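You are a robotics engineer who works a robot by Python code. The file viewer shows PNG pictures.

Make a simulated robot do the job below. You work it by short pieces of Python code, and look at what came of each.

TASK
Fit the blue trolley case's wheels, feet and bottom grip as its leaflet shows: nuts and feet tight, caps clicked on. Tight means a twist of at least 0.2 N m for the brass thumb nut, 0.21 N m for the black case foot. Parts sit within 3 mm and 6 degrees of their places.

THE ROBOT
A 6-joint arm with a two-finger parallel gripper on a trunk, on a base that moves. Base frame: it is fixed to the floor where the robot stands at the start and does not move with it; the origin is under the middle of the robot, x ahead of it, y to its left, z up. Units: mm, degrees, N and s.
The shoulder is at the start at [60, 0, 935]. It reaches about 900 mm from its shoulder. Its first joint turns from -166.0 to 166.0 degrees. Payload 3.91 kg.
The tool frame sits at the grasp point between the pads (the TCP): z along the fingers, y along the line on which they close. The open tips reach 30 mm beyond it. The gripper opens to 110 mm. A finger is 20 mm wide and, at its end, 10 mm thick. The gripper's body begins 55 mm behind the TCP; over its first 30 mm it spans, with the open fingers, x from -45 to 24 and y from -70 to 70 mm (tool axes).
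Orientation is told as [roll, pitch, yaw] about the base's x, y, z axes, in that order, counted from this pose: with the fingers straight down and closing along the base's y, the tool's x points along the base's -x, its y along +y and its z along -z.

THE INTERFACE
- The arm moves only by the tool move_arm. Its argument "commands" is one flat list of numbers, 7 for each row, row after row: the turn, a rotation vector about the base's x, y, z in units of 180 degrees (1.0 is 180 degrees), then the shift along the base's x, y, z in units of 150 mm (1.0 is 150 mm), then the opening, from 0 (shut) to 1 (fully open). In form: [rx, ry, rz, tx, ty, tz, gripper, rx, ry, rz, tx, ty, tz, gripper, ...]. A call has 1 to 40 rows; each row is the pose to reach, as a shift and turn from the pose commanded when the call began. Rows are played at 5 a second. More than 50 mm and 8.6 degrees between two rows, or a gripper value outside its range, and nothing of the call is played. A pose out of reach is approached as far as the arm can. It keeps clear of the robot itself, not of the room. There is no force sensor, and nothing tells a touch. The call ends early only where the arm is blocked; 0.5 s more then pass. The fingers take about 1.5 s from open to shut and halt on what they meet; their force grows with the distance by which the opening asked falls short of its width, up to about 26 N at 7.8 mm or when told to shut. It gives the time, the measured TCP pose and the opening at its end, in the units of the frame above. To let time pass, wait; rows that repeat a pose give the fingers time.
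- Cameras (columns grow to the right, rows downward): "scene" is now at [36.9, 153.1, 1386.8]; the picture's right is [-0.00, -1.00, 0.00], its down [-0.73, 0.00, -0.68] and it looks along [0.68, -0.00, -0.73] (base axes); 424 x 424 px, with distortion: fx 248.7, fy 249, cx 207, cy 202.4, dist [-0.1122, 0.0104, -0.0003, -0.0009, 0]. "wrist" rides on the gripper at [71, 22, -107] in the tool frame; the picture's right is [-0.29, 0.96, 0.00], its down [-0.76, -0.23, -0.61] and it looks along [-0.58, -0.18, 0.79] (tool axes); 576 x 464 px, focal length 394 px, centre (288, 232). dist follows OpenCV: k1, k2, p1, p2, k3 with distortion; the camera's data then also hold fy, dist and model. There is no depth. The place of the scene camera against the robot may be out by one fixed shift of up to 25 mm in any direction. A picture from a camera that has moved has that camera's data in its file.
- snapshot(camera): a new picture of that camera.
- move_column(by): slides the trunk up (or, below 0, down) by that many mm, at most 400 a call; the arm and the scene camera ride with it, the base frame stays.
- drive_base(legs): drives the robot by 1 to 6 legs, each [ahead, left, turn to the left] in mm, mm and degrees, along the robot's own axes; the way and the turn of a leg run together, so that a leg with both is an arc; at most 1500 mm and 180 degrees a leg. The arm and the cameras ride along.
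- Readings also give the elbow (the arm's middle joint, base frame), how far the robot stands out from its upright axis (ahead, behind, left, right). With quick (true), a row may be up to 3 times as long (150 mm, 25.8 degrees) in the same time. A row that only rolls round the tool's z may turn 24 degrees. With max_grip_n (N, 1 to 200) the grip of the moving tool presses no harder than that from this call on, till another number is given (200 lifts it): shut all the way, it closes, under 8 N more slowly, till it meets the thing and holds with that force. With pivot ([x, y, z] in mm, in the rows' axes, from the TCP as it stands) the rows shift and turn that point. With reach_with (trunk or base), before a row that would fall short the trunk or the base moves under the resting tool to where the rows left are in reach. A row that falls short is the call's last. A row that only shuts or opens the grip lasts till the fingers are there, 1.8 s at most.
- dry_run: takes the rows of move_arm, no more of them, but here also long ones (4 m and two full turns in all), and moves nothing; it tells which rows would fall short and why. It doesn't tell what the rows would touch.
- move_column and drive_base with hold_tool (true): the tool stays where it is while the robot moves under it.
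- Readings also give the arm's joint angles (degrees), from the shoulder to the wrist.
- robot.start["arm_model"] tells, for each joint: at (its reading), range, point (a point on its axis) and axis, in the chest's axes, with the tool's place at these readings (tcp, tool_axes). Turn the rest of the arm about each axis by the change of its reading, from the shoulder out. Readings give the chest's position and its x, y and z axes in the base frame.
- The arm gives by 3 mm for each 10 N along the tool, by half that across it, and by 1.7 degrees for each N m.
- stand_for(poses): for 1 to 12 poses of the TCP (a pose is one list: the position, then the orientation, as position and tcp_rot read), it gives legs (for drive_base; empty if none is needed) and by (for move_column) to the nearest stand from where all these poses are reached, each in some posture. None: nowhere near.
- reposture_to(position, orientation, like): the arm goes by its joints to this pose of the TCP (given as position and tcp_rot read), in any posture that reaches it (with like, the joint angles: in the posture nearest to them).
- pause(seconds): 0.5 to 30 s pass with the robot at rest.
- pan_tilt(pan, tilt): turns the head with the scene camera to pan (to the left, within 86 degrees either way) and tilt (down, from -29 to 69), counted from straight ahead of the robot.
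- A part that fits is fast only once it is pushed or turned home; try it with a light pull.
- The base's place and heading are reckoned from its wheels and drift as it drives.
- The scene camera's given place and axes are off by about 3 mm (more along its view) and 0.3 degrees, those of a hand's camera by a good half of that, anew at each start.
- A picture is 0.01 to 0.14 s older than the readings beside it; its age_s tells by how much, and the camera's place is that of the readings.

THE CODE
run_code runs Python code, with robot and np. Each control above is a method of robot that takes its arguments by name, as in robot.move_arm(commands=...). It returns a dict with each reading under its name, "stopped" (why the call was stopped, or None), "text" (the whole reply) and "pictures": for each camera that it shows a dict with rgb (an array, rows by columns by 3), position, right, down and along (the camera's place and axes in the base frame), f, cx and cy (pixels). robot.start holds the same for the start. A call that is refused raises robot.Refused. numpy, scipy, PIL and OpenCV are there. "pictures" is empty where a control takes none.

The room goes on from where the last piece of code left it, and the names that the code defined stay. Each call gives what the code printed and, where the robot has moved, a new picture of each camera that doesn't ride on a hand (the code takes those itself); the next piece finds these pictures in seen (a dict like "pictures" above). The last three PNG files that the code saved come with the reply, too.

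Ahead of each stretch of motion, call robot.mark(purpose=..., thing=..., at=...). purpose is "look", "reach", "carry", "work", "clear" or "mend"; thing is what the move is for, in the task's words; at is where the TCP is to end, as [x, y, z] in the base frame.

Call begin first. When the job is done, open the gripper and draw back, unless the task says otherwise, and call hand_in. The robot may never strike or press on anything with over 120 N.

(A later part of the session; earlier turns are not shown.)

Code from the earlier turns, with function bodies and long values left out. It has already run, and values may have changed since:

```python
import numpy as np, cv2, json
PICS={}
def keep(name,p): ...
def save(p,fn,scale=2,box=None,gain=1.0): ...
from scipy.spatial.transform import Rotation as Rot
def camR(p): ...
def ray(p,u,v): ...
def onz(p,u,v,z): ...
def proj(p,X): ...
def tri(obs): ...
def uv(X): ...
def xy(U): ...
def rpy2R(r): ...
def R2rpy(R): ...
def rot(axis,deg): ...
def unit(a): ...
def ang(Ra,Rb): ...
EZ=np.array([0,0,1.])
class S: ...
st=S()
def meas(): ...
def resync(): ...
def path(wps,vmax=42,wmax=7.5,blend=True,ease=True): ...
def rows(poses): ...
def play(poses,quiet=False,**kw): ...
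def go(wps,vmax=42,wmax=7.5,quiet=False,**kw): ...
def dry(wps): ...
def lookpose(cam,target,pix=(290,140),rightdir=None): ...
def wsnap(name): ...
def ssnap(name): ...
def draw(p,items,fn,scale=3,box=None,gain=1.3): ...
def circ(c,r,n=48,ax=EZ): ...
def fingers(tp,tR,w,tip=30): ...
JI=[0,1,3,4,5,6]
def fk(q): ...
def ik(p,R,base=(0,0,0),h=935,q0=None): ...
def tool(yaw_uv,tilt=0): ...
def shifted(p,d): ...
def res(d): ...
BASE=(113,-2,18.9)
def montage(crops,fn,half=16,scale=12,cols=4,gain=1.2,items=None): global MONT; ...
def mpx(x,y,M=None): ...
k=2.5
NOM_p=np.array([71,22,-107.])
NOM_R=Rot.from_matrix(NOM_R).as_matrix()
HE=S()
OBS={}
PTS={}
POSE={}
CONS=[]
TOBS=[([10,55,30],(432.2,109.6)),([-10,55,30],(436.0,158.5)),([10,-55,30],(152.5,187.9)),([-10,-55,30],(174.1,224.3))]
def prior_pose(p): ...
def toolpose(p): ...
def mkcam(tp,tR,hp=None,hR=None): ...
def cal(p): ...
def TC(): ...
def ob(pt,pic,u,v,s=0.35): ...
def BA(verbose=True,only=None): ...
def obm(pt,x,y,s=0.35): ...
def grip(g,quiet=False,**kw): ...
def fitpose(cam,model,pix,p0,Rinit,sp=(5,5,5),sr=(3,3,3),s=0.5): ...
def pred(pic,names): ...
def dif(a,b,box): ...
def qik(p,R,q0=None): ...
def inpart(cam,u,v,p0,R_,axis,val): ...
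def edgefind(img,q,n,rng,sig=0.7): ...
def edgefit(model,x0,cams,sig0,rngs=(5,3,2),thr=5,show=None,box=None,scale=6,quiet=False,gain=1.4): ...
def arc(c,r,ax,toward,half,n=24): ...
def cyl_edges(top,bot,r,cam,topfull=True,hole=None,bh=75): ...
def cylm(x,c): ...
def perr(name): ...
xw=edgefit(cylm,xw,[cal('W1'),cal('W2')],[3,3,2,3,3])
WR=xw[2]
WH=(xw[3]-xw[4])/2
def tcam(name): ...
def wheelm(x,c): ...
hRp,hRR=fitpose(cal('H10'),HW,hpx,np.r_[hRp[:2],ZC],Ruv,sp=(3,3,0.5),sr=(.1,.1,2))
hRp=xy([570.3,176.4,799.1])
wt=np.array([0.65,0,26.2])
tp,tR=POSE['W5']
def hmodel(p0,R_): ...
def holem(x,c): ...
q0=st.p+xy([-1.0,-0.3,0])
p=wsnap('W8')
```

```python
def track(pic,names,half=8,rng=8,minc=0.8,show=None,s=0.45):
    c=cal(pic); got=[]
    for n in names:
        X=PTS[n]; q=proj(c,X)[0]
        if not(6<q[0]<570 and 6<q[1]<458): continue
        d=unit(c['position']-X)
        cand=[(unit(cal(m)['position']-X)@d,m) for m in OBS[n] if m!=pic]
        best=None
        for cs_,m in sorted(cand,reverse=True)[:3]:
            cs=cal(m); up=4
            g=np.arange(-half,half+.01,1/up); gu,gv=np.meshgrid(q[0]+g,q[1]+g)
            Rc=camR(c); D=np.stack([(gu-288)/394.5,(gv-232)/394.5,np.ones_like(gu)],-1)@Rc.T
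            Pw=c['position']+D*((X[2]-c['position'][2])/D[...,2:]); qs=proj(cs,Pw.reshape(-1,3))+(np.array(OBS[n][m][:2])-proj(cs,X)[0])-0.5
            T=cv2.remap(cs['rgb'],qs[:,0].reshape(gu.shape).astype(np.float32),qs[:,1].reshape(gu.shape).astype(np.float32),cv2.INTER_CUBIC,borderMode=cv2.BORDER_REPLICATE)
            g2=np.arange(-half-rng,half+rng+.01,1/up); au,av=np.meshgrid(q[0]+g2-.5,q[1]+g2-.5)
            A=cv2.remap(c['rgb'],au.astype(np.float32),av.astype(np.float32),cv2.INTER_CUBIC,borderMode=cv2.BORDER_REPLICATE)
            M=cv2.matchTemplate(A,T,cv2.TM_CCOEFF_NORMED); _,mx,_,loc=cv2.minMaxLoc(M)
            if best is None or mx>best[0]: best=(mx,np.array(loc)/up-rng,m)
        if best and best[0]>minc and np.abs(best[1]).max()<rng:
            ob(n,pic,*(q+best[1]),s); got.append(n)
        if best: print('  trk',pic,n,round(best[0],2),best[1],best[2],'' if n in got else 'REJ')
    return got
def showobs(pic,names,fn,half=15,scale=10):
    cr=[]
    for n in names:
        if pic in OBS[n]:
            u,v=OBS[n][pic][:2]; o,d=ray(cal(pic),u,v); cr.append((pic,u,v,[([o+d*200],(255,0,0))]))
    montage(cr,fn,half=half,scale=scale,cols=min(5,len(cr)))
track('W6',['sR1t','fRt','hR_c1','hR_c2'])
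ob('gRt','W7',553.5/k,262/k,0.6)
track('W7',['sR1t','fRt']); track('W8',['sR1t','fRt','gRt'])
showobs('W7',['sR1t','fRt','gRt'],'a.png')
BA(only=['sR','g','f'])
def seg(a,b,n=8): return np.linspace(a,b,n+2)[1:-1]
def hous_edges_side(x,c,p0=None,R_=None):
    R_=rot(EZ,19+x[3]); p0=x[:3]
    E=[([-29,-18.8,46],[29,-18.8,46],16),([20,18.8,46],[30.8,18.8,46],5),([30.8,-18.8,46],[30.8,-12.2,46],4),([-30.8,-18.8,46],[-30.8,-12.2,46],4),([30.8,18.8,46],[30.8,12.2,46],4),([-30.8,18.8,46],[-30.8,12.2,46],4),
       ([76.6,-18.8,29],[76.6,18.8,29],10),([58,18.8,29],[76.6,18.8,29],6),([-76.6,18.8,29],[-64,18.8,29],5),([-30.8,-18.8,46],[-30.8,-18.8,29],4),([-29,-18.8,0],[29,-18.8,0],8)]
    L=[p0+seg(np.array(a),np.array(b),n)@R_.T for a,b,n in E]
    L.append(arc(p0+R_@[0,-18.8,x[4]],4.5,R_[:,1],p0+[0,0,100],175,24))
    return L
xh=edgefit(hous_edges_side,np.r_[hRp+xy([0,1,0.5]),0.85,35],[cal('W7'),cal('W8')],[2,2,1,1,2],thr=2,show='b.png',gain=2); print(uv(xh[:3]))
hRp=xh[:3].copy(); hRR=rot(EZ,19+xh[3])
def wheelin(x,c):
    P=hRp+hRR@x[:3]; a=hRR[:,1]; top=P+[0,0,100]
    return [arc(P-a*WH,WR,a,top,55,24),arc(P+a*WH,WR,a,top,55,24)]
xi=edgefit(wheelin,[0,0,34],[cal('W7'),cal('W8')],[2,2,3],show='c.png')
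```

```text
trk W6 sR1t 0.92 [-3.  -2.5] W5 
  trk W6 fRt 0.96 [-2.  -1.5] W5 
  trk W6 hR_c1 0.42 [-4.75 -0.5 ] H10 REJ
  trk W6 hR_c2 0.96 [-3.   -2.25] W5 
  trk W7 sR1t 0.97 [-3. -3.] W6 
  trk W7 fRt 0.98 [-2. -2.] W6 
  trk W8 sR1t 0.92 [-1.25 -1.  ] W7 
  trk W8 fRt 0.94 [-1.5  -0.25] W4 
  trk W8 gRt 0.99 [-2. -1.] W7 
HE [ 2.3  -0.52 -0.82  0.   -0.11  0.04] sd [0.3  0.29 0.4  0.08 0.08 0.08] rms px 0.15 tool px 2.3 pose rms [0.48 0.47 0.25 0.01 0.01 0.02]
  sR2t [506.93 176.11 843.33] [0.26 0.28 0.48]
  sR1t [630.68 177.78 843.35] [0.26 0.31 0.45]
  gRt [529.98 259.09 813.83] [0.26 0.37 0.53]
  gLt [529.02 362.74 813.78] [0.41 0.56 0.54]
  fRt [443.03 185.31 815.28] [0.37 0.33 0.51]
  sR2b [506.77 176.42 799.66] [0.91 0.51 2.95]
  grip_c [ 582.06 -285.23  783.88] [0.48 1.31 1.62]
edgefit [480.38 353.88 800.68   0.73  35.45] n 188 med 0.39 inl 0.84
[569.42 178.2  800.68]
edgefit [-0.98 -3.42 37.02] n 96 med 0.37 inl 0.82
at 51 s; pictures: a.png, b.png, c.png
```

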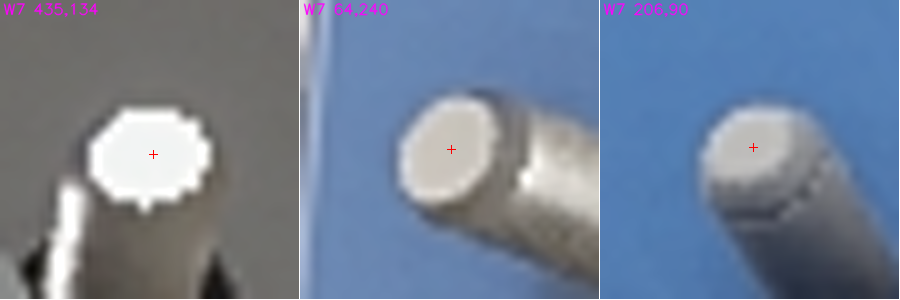

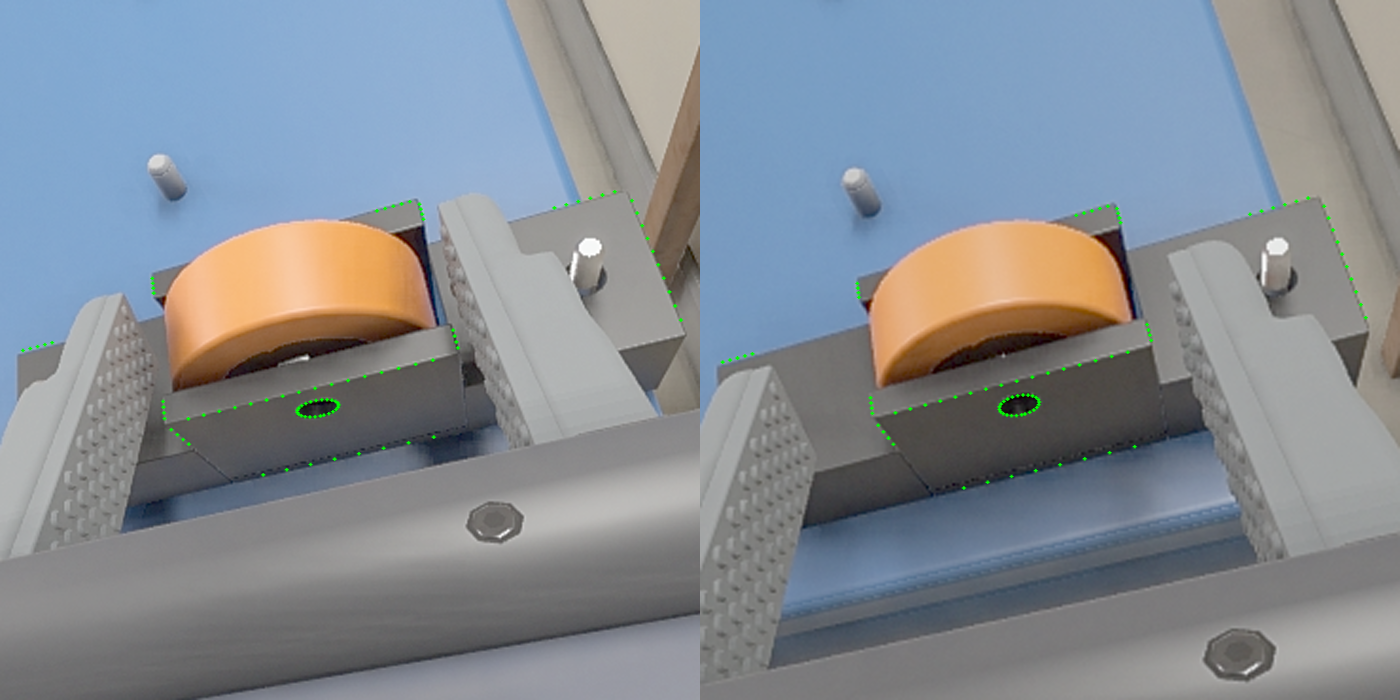

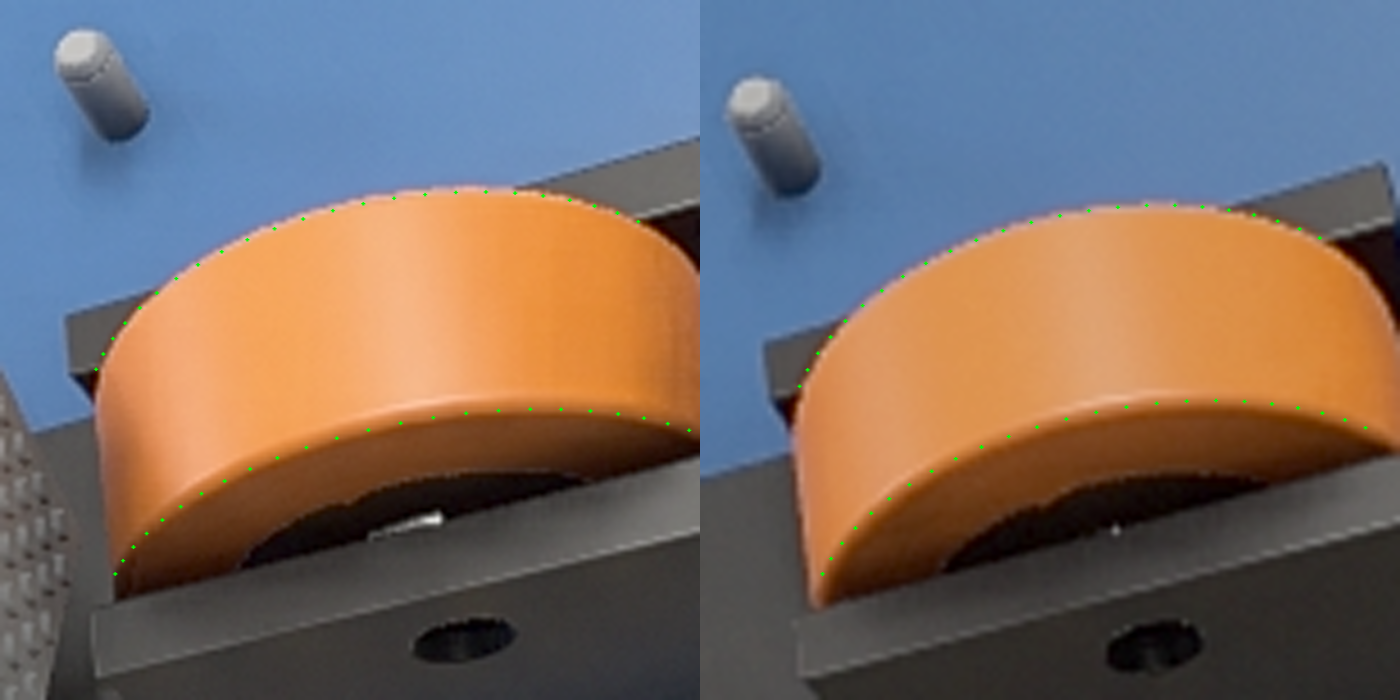

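```python
def jac_of(p):
    j=p['j']; q=[j[i] for i in JI]; a,b,_=fk(q); J=np.zeros((6,6)); Rb=rot(EZ,BASE[2])
    for i in range(6):
        q2=list(q); q2[i]+=0.01; a2,b2,_=fk(q2)
        J[:3,i]=Rb@(a2-a)/0.01; J[3:,i]=Rb@np.degrees(Rot.from_matrix(b2@b.T).as_rotvec())/0.01
    return J
HE.f=394.5; HE.dq=np.zeros(6); HE.fing=np.zeros(3)
def BA(verbose=True,only=None,sf=0.01,sq=0.001,sfing=0.5,commit=True):
    pn=[n for n in OBS if len(OBS[n])>=2 or n in PTS]
    cn=sorted({c for n in pn for c in OBS[n]})
    pri=[raw_pose(PICS[c]) for c in cn]; ci={c:i for i,c in enumerate(cn)}
    for c in cn:
        if 'J' not in PICS[c]: PICS[c]['J']=jac_of(PICS[c])
    JJ=np.array([PICS[c]['J'] for c in cn])
    X0=np.array([PTS[n] if n in PTS else tri([(cal(c),o[0],o[1]) for c,o in OBS[n].items()])[0] for n in pn])
    I=np.array([(i,ci[c]) for i,n in enumerate(pn) for c in OBS[n]]); U=np.array([OBS[n][c] for n in pn for c in OBS[n]])
    PP=np.array([a for a,b in pri]); PR=np.array([b for a,b in pri]); nc=len(cn)
    TX=np.array([t[0] for t in TOBS],float); TU=np.array([t[1] for t in TOBS]); G=16
    def unp(x):
        hp=NOM_p+x[:3]; hR=Rot.from_rotvec(np.radians(x[3:6])).as_matrix()@NOM_R
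        c=x[G:G+6*nc].reshape(nc,6); d=c+JJ@x[7:13]; tp=PP+d[:,:3]; tR=Rot.from_rotvec(np.radians(d[:,3:])).as_matrix()@PR
        return hp,hR,c,tp,tR,X0+x[G+6*nc:].reshape(-1,3)
    def f(x,det=False):
        hp,hR,c,tp,tR,X=unp(x); F=394.5+x[6]
        t=np.einsum('nji,nj->ni',tR[I[:,1]],X[I[:,0]]-tp[I[:,1]]); q=(t-hp)@hR
        e=np.array([288,232])+F*q[:,:2]/q[:,2:]-U[:,:2]
        q=(TX+np.sign(TX)*x[13:16]-hp)@hR; et=np.array([288,232])+F*q[:,:2]/q[:,2:]-TU
        if det: return e,et
        D=dict(zip(pn,X)); ex=[]
        for g in CONS:
            try: ex+=list(np.atleast_1d(g(D)))
            except KeyError: pass
        return np.r_[(e/U[:,2:]).ravel(),et.ravel()/0.7,x[:3]/1.5,x[3:6]/0.15,x[6]/sf,x[7:13]/sq,x[13:16]/sfing,(c[:,:3]/0.5).ravel(),(c[:,3:]/0.06).ravel(),ex,x[G+6*nc:]/300]
    n_=G+6*nc+3*len(pn); x=np.zeros(n_)
    for it in range(5):
        r0=f(x); J=np.empty((len(r0),n_))
        for i in range(n_):
            x2=x.copy(); x2[i]+=1e-5; J[:,i]=(f(x2)-r0)/1e-5
        w=1/(1+(r0/2.5)**2)**0.25 if it>0 else np.ones(len(r0))
        Jw=J*w[:,None]; A=Jw.T@Jw; dx=-np.linalg.solve(A,Jw.T@(r0*w)); x+=dx
        if it>0 and np.abs(dx).max()<0.02: break
    hp,hR,c,tp,tR,X=unp(x)
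    if commit:
        HE.p,HE.R,HE.f,HE.dq,HE.fing=hp,hR,394.5+x[6],x[7:13],x[13:16]
        for i,n in enumerate(cn): POSE[n]=(tp[i],tR[i])
        for n,x_ in zip(pn,X): PTS[n]=x_
    e,et=f(x,True); sd=np.sqrt(np.diag(np.linalg.inv(A)))
    print('HE',x[:6],'f',x[6].round(2),'dq',x[7:13],'fing',x[13:16],'chi2',(f(x)**2).sum().round(1),'px',np.sqrt((e**2).mean()).round(2),'tool px',np.abs(et).max().round(2),'pose rms',np.sqrt((c**2).mean(0)))
    for j in np.where(np.abs(e/U[:,2:]).max(1)>2.5)[0]: print('  outlier',pn[I[j,0]],cn[I[j,1]],e[j])
    if verbose:
        for i,n in enumerate(pn):
            if only is None or any(n.startswith(s_) for s_ in only): print(' ',n,uv(X[i]),sd[G+6*nc+3*i:G+3+6*nc+3*i])
raw_pose=prior_pose
for kw in [dict(),dict(sf=4),dict(sq=0.1),dict(sfing=1.5),dict(sf=4,sq=0.1,sfing=1.0)]:
    print(kw); BA(only=['sR1','hB_bl'],commit=False,**kw)
```

```text
{}
HE [ 2.58 -0.51 -2.03  0.04 -0.05  0.01] f -0.0 dq [-0. -0. -0.  0. -0.  0.] fing [-0.17  0.73 -0.56] chi2 60.8 px 0.14 tool px 0.81 pose rms [0.39 0.42 0.23 0.01 0.01 0.02]
  sR1t [630.63 177.5  843.92] [0.23 0.26 0.41]
  hB_bl [722.28  51.55 780.83] [0.81 0.4  1.18]
{'sf': 4}
HE [ 2.48 -0.58 -1.88  0.03 -0.06  0.01] f -0.54 dq [-0. -0. -0.  0. -0.  0.] fing [-0.17  0.73 -0.58] chi2 60.5 px 0.15 tool px 0.81 pose rms [0.39 0.42 0.23 0.01 0.01 0.02]
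  sR1t [630.67 177.51 843.89] [0.24 0.27 0.42]
  hB_bl [722.25  51.56 780.95] [0.81 0.4  1.21]
{'sq': 0.1}
HE [ 2.52 -0.46 -1.84  0.07 -0.03  0.  ] f -0.0 dq [-0.   -0.01  0.01  0.03 -0.06  0.03] fing [-0.17  0.72 -0.41] chi2 59.7 px 0.14 tool px 0.69 pose rms [0.4  0.41 0.23 0.01 0.01 0.02]
  sR1t [630.82 177.62 843.64] [0.84 0.84 0.89]
  hB_bl [722.49  51.61 780.49] [1.13 1.04 1.4 ]
{'sfing': 1.5}
HE [ 2.51 -0.5  -2.31  0.05 -0.03  0.01] f -0.0 dq [-0.  0.  0.  0. -0.  0.] fing [-0.17  0.73 -0.91] chi2 56.9 px 0.14 tool px 0.7 pose rms [0.39 0.42 0.23 0.01 0.01 0.02]
  sR1t [630.66 177.42 844.03] [0.23 0.27 0.42]
  hB_bl [722.3   51.45 780.98] [0.81 0.41 1.18]
{'sf': 4, 'sq': 0.1, 'sfing': 1.0}
HE [ 2.4  -0.56 -1.94  0.06 -0.04 -0.01] f -0.61 dq [-0.   -0.01  0.02  0.02 -0.04  0.02] fing [-0.18  0.73 -0.74] chi2 56.8 px 0.14 tool px 0.67 pose rms [0.39 0.4  0.23 0.01 0.01 0.02]
  sR1t [630.73 177.51 843.81] [0.85 0.86 0.9 ]
  hB_bl [722.3   51.5  780.88] [1.13 1.05 1.47]
at 51 s; pictures: none, as the robot has not moved
```

```python
import functools
BA=functools.partial(BA,sfing=1.0)
BA(only=['s','g','f','plA_h','hB_bl','n4','or1'])
ZC=800.4; ZT=780.0
xh=edgefit(hous_edges_side,np.r_[hRp[:2],ZC,0.8,35.4],[cal('W7'),cal('W8')],[2,2,1,1,2],thr=2); print(uv(xh[:3]))
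hRp=xh[:3].copy(); hRR=rot(EZ,19+xh[3])
def sil(P,a,r,h,cam,n=6):
    v=cam['position']-P; v=v-a*(v@a); D=np.linalg.norm(v); v/=D; w=np.cross(a,v); cs_=r/D; sn=np.sqrt(1-cs_**2)
    return [seg(P+r*(cs_*v+sg*sn*w)-a*h,P+r*(cs_*v+sg*sn*w)+a*h,n) for sg in(1,-1)]
def wheelin2(x,c):
    P=hRp+hRR@x[:3]; a=hRR@rot([1,0,0],x[3])@rot([0,0,1],x[4])@[0,1,0]; top=c['position']
    return [arc(P-a*x[6],x[5],a,P+[0,0,100],62,24),arc(P+a*x[6],x[5],a,top,72,30)]+sil(P,a,x[5]+0.25,x[6]*0.6,c)
x6=edgefit(wheelin2,[0,0,53,0,0,29.7,10.1],[cal('W6')],[2,2,3,.3,.3,0.05,1],show='a.png')
xi=edgefit(wheelin2,[0,-1,34,0,0,29.7,x6[6]],[cal('W7'),cal('W8')],[2,2,3,2,2,0.01,0.01],show='c.png')
xi=edgefit(wheelin2,[0,-1,34,0,0,29.7,x6[6]],[cal('W7')],[2,2,3,2,2,0.01,0.01])
tp,tR=POSE['W6']; print('W6 wheel in tool',tR.T@(hRp+hRR@x6[:3]-tp))
xw=edgefit(cylm,xw,[cal('W1'),cal('W2')],[3,3,2,3,3]); tp,tR=POSE['W3']; print(tR.T@(np.array([xw[0],xw[1],(xw[3]+xw[4])/2])-tp))
```

```text
HE [ 2.53 -0.5  -2.25  0.05 -0.04  0.01] f -0.0 dq [-0. -0.  0.  0. -0.  0.] fing [-0.17  0.74 -0.82] chi2 57.7 px 0.14 tool px 0.73 pose rms [0.39 0.42 0.23 0.01 0.01 0.02]
  sR2t [506.64 175.68 843.99] [0.26 0.25 0.46]
  sR1t [630.66 177.44 844.  ] [0.23 0.27 0.42]
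  gRt [529.59 258.91 814.63] [0.26 0.32 0.5 ]
  gLt [528.52 362.75 814.59] [0.38 0.51 0.51]
  fRt [442.51 184.78 815.92] [0.36 0.32 0.47]
  sR2b [506.35 176.01 800.52] [0.91 0.49 2.93]
  plA_h [678.66  -3.66 784.52] [0.47 0.43 0.6 ]
  hB_bl [722.29  51.47 780.94] [0.81 0.41 1.18]
  plA_h2 [556.37 -24.43 784.52] [0.49 0.6  0.63]
  or1 [ 571.35 -337.19  801.81] [0.47 1.41 1.2 ]
  n4 [ 654.8  -365.96  791.17] [0.78 0.96 0.8 ]
  grip_c [ 581.86 -284.64  784.54] [0.45 1.3  1.61]
edgefit [480.49 353.17 801.78   0.82  35.46] n 188 med 0.39 inl 0.85
[569.29 177.49 801.78]
edgefit [ 0.52 -0.75 51.44 -0.14 -0.68 29.7  10.36] n 66 med 0.27 inl 0.8
edgefit [-1.45 -0.34 33.22  0.62 -0.69 29.7  10.36] n 131 med 0.19 inl 0.93
edgefit [-1.51  0.13 32.89  1.33 -0.87 29.7  10.36] n 66 med 0.22 inl 0.97
W6 wheel in tool [ 0.64 -0.01 24.73]
edgefit [ 650.12 -133.24   29.66  800.62  780.4 ] n 144 med 0.17 inl 0.99
[ 1.24  0.98 25.3 ]
at 51 s; pictures: a.png, c.png
```

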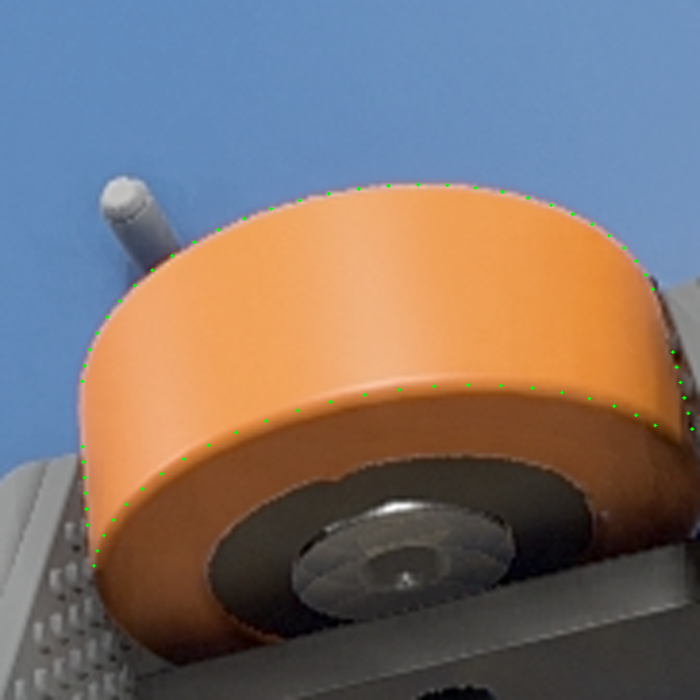

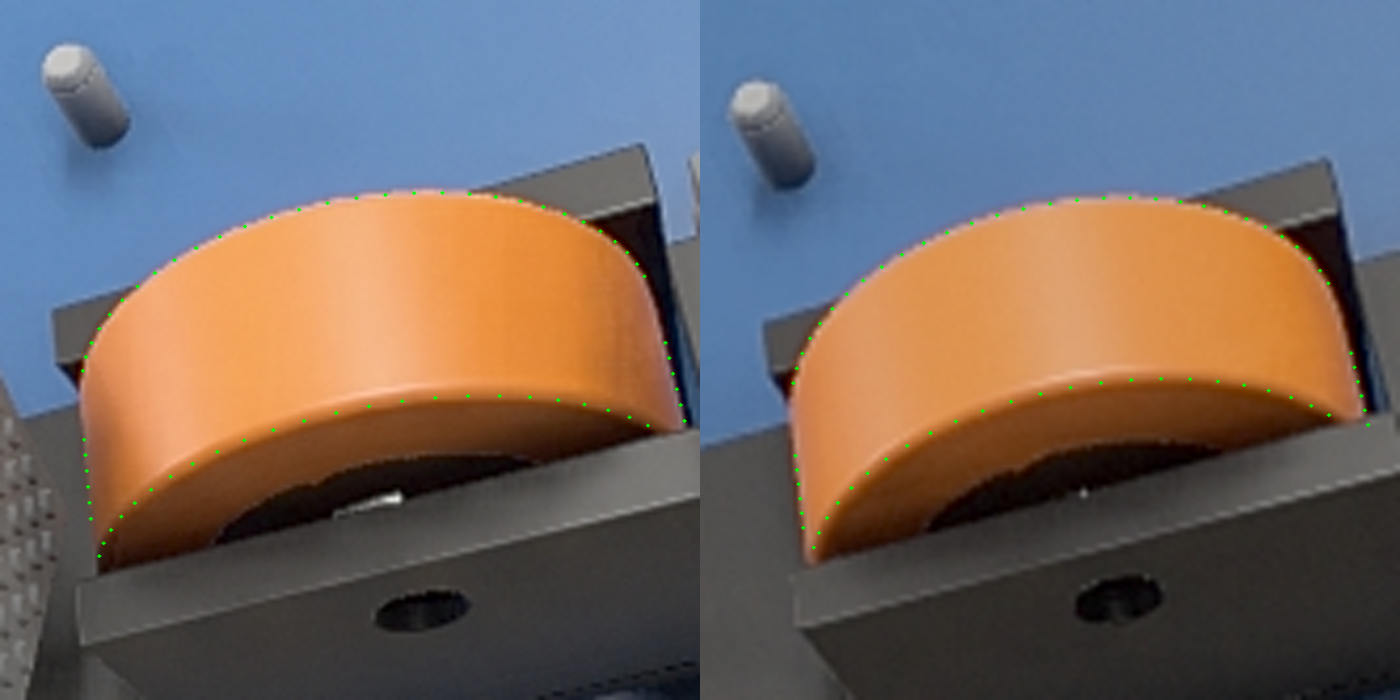

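```python
robot.mark(purpose='reach',thing='axle pin',at=[float(x) for x in xy([850,-150,850])])
wps=[(xy([660,-20,950]),tool(-55,-20),0.45),(xy([765,-130,930]),tool(-20,12),0.35)]
dry(wps); go(wps)
p=wsnap('A1'); save(p,'b.png',2.5,gain=1.3)
```

```text
15 every row is in reach
t 55.0 pos [765.6 127.  929.1] err [-0.05  0.86 -0.9 ] roterr [-0.1   0.    0.18] w 38.7 j [7.3, 48.9, 0.0, 59.5, -3.1, 59.8, 13.6] chest 1004.9
at 55 s; pictures: scene, b.png
```

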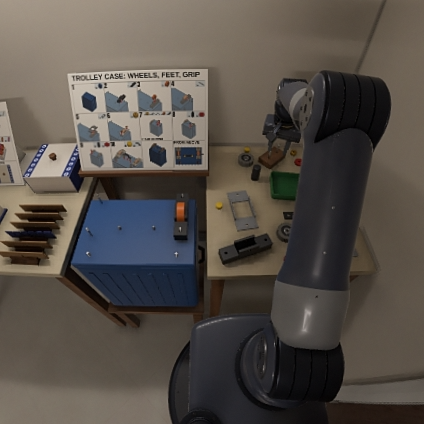

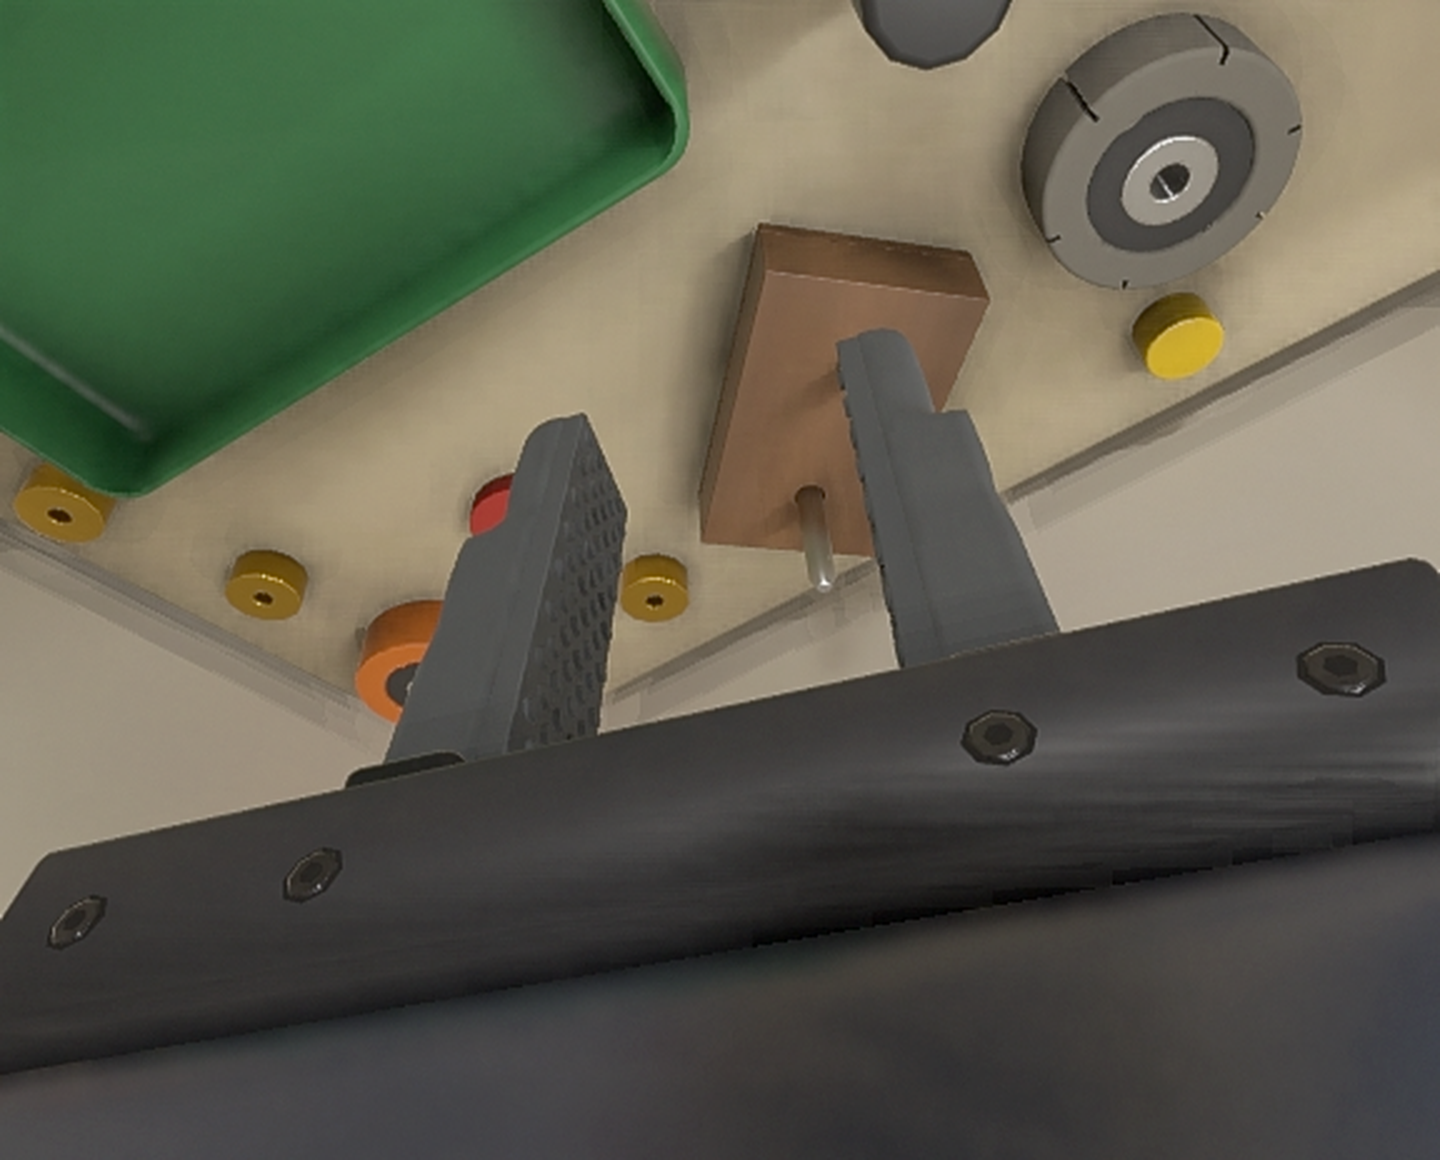

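```python
c=cal('A1')
def height_on_vertical(c,u,v,X):
    o,d=ray(c,u,v); t=((X[:2]-o[:2])@d[:2])/(d[:2]@d[:2]); return o+d*t
b0=onz(c,760/k,225/k,ZT); bt=height_on_vertical(c,765/k,270/k,b0); print(uv(b0),uv(bt))
b1=onz(c,970/k,252/k,ZT); print(uv(b1),uv(height_on_vertical(c,990/k,300/k,b1)))
ZB=bt[2]
print('far corner',uv(onz(c,703/k,541/k,ZB)))
h2=onz(c,810/k,495/k,ZB); print('far hole',uv(h2),'tip',uv(height_on_vertical(c,822/k,584/k,h2)))
print('near hole',uv(onz(cal('H2'),226/k,756/k,ZB)),'corner',uv(onz(cal('H2'),114/k,654/k,ZB)))
for n,(a,b,z) in {'n1':(655,601,12),'n2':(263,598,12),'n3':(59,515,12),'yel2':(1183,350,12),'gray2':(1170,181,22),'wall':(1020,490,0),'wall2':(1430,272,0),'wall3':(620,690,0),'rwall':(10,525,0),'rwall2':(350,702,0),'tray1':(686,130,25),'tray2':(135,495,25),'foot2':(935,15,60),'or2edge':(356,675,21),'red2edge':(470,512,6)}.items(): print(n,uv(onz(c,a/k,b/k,ZT+z)))
print('foot2',uv(onz(cal('H2'),128/k,490/k,ZT+60)),uv(onz(cal('H2'),252/k,355/k,ZT)))
```

```text
[ 806.29 -136.07  780.  ] [ 806.04 -136.59  801.51]
[848.58 -95.22 780.  ] [848.58 -95.24 803.15]
far corner [ 874.68 -207.94  801.51]
far hole [ 879.44 -169.83  801.51] tip [ 879.07 -170.59  837.91]
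near hole [ 846.86 -137.17  801.51] corner [ 807.77 -139.19  801.51]
n1 [ 897.   -245.97  792.  ]
n2 [ 807.94 -348.36  792.  ]
n3 [ 744.68 -360.88  792.  ]
yel2 [907.95 -58.87 792.  ]
gray2 [846.23 -47.33 802.  ]
wall [ 943.36 -121.27  780.  ]
wall2 [937.93   7.64 780.  ]
wall3 [ 944.09 -303.2   780.  ]
rwall [ 740.41 -392.18  780.  ]
rwall2 [ 876.87 -393.4   780.  ]
tray1 [ 765.02 -129.86  805.  ]
tray2 [ 750.46 -320.66  805.  ]
foot2 [762.31 -75.57 840.  ]
or2edge [ 850.33 -349.96  801.  ]
red2edge [ 827.84 -267.94  786.  ]
foot2 [759.42 -69.48 840.  ] [761.33 -73.37 780.  ]
at 55 s; pictures: none, as the robot has not moved
```

```python
Ra=tool(-10,30)
ptop=xy([846,-136.5,839])
pin_end_t=np.array([6,0,30])-9*np.array([0.5,0,0.866])
pa=ptop-Ra@pin_end_t
wps=[(pa-Ra[:,2]*42,Ra,0.27)]
dry(wps+[(pa,Ra,0.27)]); go(wps)
p=wsnap('A2'); save(p,'b.png',2.5,gain=1.3)
```

```text
5 every row is in reach
t 56.5 pos [812.9 140.  893.3] err [-1.02 -1.55 -2.05] roterr [-0.1   0.09 -0.05] w 29.3 j [7.4, 51.9, 0.0, 65.3, -2.4, 32.9, 4.1] chest 1004.9
at 57 s; pictures: scene, b.png
```

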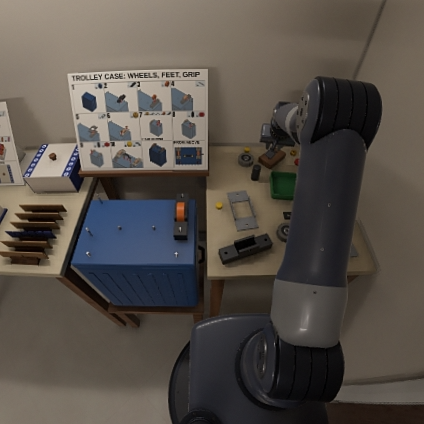

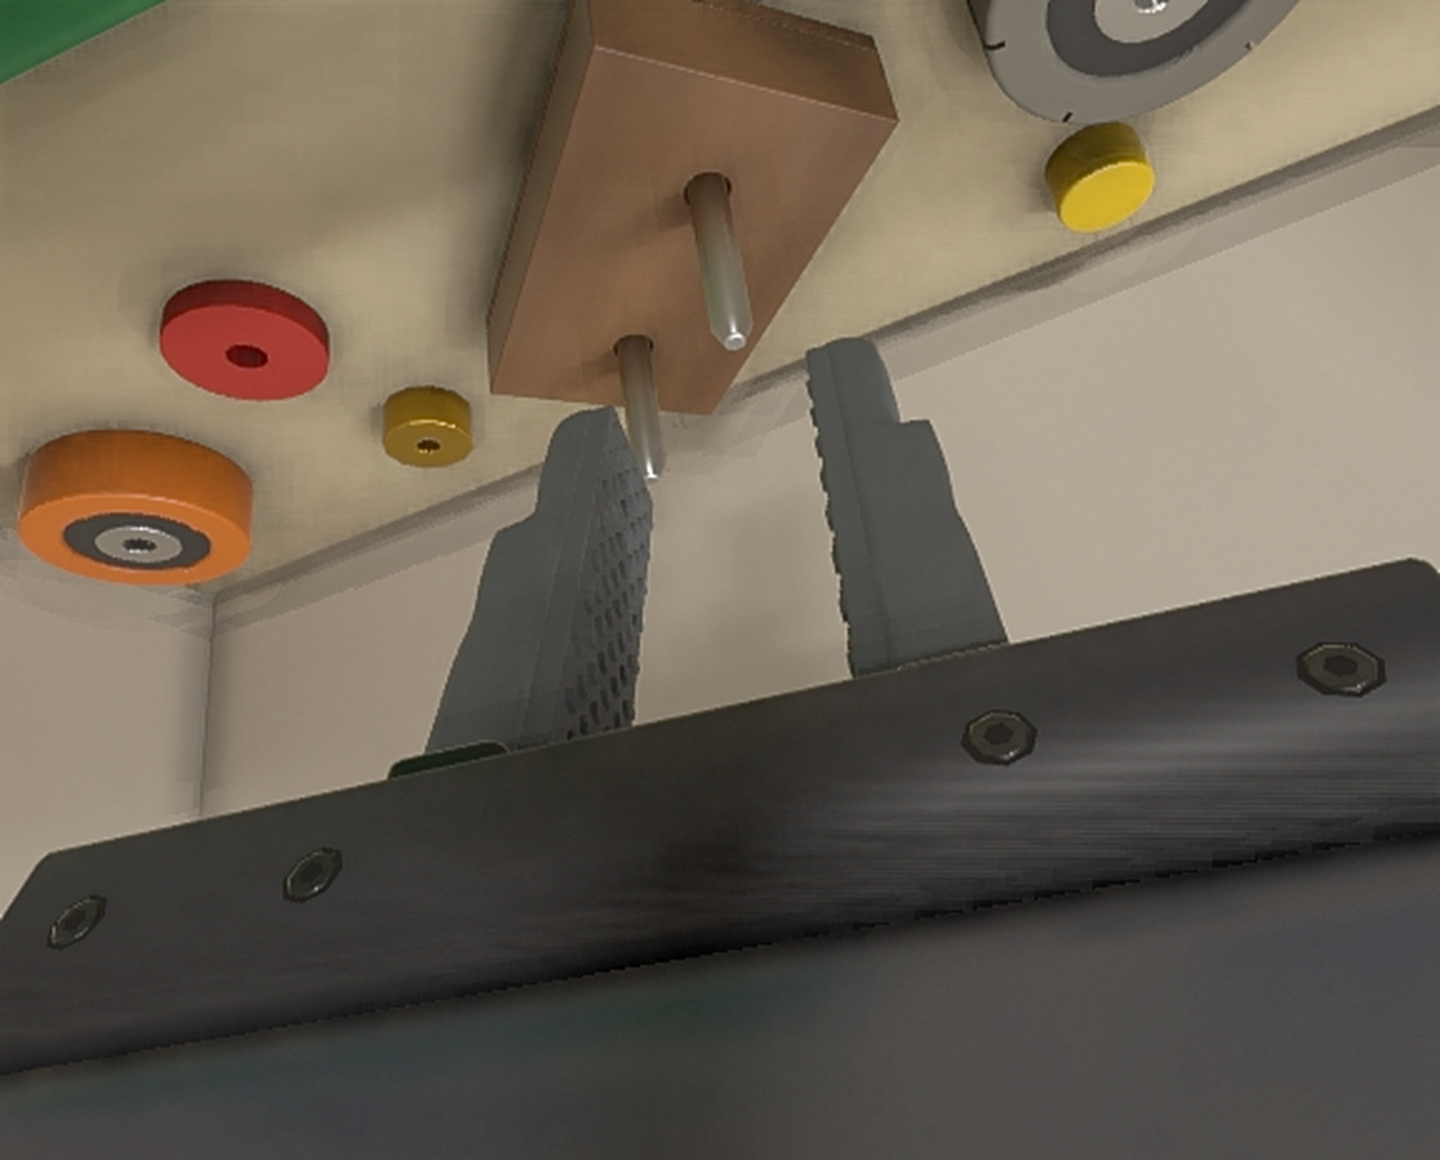

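```python
cr=[('A1',655/k,601/k),('A2',428/k,446/k),('A1',765/k,270/k),('A2',595/k,45/k),('H2',114/k,654/k),('A1',990/k,300/k),('A2',898/k,122/k),('A1',703/k,541/k),('A2',492/k,392/k),('A1',822/k,584/k),('A2',653/k,472/k),('A2',735/k,338/k),('A2',709/k,186/k),('H2',226/k,756/k),('A1',263/k,598/k),('A1',59/k,515/k),('A2',246/k,356/k),('A2',139/k,544/k),('A1',810/k,495/k),('A2',634/k,346/k)]
montage(cr,'a.png',half=15,scale=10,cols=5,gain=1.5)
```

```text
at 57 s; pictures: a.png
```

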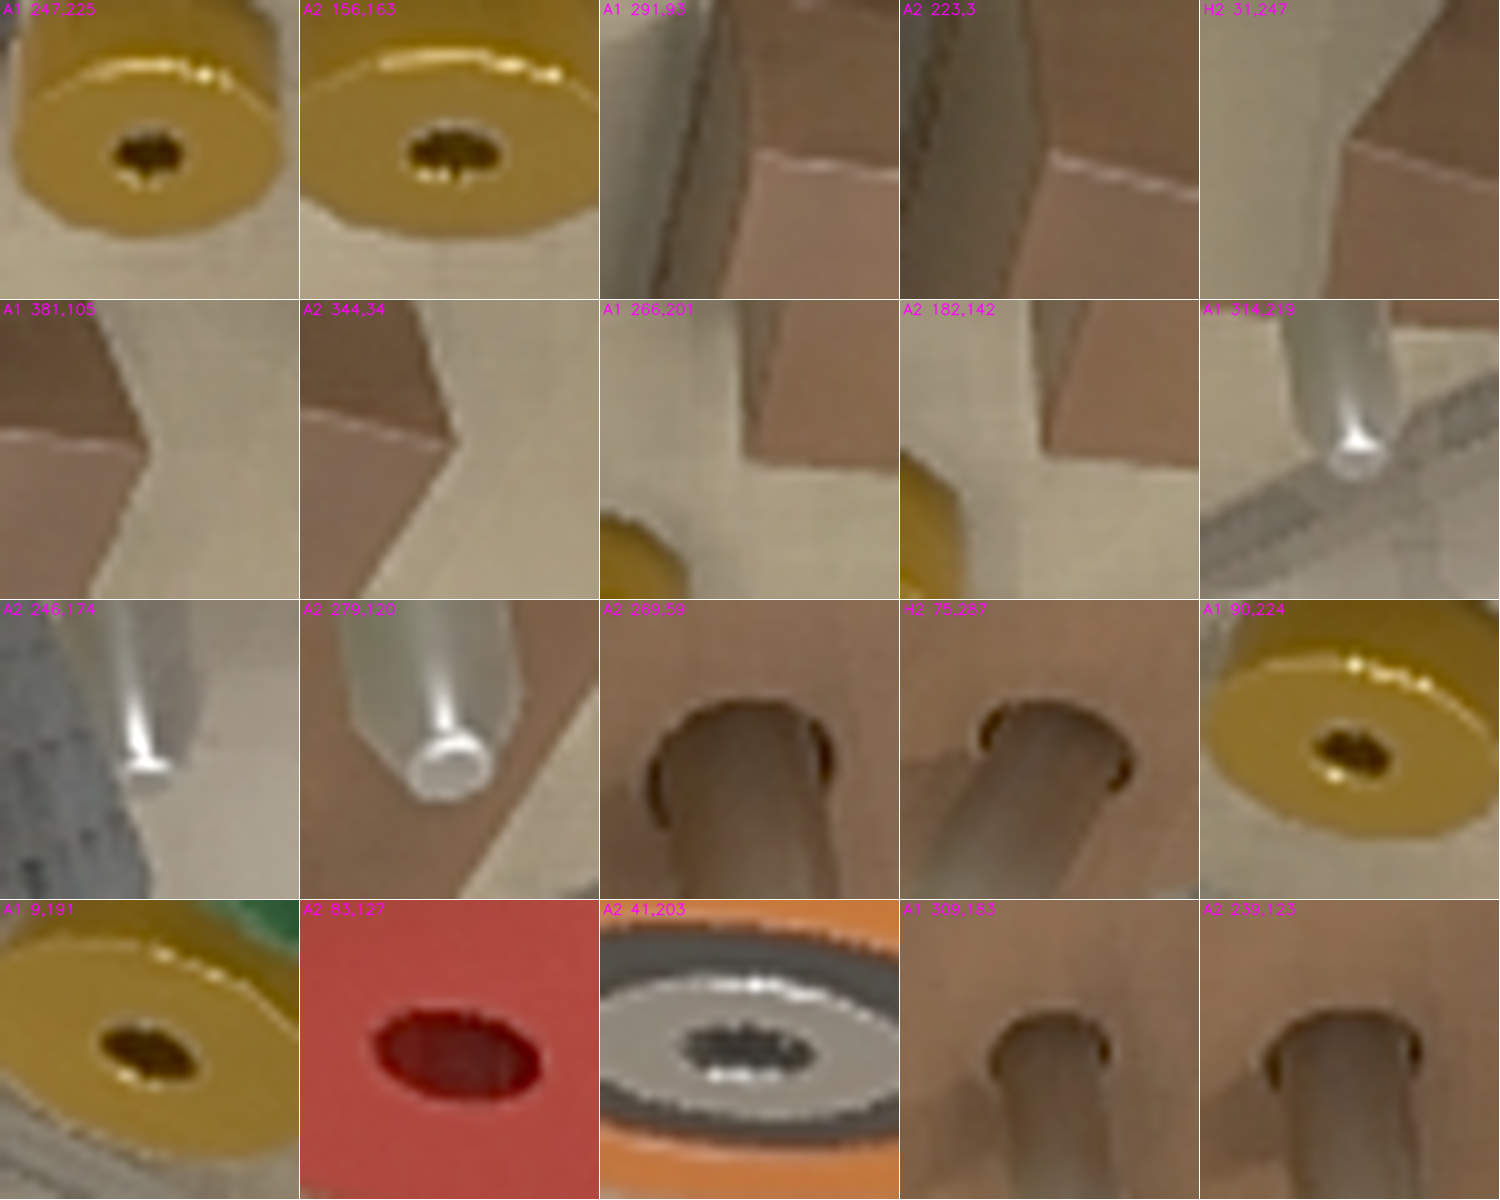

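```python
for a in [('n1',148,156),('n1',454,155),('blk1',755,152),('blk1',1050,152),('blk1',1345,143),('blk2',151,450),('blk2',459,443),('blk3',745,462),('blk3',1044,456),('pin2t',1357,459),('pin2t',147,777,.6),('pin1t',449,768),('pin1h',741,772,.6),('pin1h',1056,753,.6),('n2',1352,755),('n3',147,1055),('red2',458,1056),('or2',749,1052),('pin2h',1050,1056,.6),('pin2h',1344,1057,.6)]: obm(*a)
for n,pic,z in [('pin1t','A2',839),('n3','A1',792),('red2','A2',787),('or2','A2',802)]: PTS[n]=onz(cal(pic),*OBS[n][pic][:2],z)
CONS.append(lambda D:[(D[n][2]-D['blk1'][2])/0.2 for n in('blk2','blk3','pin1h','pin2h')]+[(D[n][2]-D['n4'][2])/0.2 for n in('n1','n2','n3')]+[(D['pin1t'][2]-D['pin2t'][2])/0.2,(D['or2'][2]-D['or1'][2])/0.2,(D['red2'][2]-D['n4'][2]+5)/1.0])
CONS.append(lambda D:[(D['or1'][2]-D['n4'][2]-10.3)/0.7,(D['n4'][2]-D['plA_h'][2]-8)/0.7])
BA(only=['pin','blk','n','or','red','plA_h'])
print(perr('A2'))
```

```text
HE [ 2.4  -0.47 -2.04  0.05 -0.03  0.05] f 0.0 dq [-0. -0.  0.  0. -0.  0.] fing [-0.19  0.67 -0.82] chi2 67.5 px 0.14 tool px 0.85 pose rms [0.41 0.41 0.25 0.02 0.01 0.02]
  plA_h [678.49  -3.62 784.41] [0.42 0.39 0.56]
  plA_h2 [556.26 -24.3  784.41] [0.44 0.54 0.6 ]
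  or1 [ 571.32 -336.76  802.07] [0.4  1.02 0.83]
  n4 [ 654.33 -365.05  791.78] [0.62 0.79 0.65]
  n2 [ 808.87 -350.38  791.78] [0.89 0.69 0.67]
  n1 [ 897.99 -247.6   791.79] [1.08 0.51 0.67]
  blk1 [ 805.91 -136.72  803.33] [0.73 0.39 0.96]
  blk2 [849.01 -95.85 803.32] [0.87 0.38 0.98]
  blk3 [ 874.35 -208.88  803.35] [1.22 0.55 0.98]
  pin2t [ 879.33 -170.68  839.9 ] [2.23 0.48 1.66]
  pin1t [ 845.02 -134.59  839.9 ] [2.15 0.4  1.67]
  pin1h [ 844.52 -134.36  803.36] [0.94 0.43 0.97]
  n3 [ 745.38 -362.86  791.78] [0.8  0.9  0.68]
  red2 [ 845.88 -260.36  786.78] [1.49 0.92 1.19]
  or2 [ 876.81 -336.62  802.07] [1.62 1.15 0.86]
  pin2h [ 878.96 -170.47  803.33] [1.22 0.5  0.98]
[-0.74 -0.29 -1.88]
at 57 s; pictures: none, as the robot has not moved
```

```python
ptop=(PTS['pin1t']+np.r_[PTS['pin1h'][:2],PTS['pin1t'][2]])/2
AT=np.array([0.5,0,0.866]); pin_end_t=np.array([5.5,0,30])-15*AT
pa=ptop-Ra@pin_end_t-perr('A2')*0.6
go([(pa,Ra,0.18)],vmax=18)
grip(0)
p=wsnap('A3'); save(p,'a.png',2.5,gain=1.3)
robot.mark(purpose='carry',thing='axle pin',at=[float(x) for x in xy([569,138,846])])
go([(pa+[0,0,40],Ra,0)],vmax=14)
p=wsnap('A4'); save(p,'b.png',2.5,gain=1.3)
```

```text
t 58.8 pos [835.1 147.1 856. ] err [2.24 0.64 1.24] roterr [-0.14 -0.22 -0.1 ] w 20.3 j [7.3, 58.1, 0.0, 60.7, -2.7, 31.0, 4.5] chest 1004.9
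t 59.6 pos [834.9 147.3 856.1] err [2.04 0.84 1.34] roterr [-0.16 -0.13 -0.  ] w 7.1 j [7.2, 58.1, 0.0, 60.7, -2.7, 31.1, 4.5] chest 1004.9
t 60.9 pos [835.5 147.5 895.8] err [2.64 1.04 1.04] roterr [-0.16 -0.13 -0.  ] w 7.1 j [7.2, 54.7, 0.0, 59.5, -2.4, 35.7, 4.2] chest 1004.9
at 61 s; pictures: scene, a.png, b.png
```

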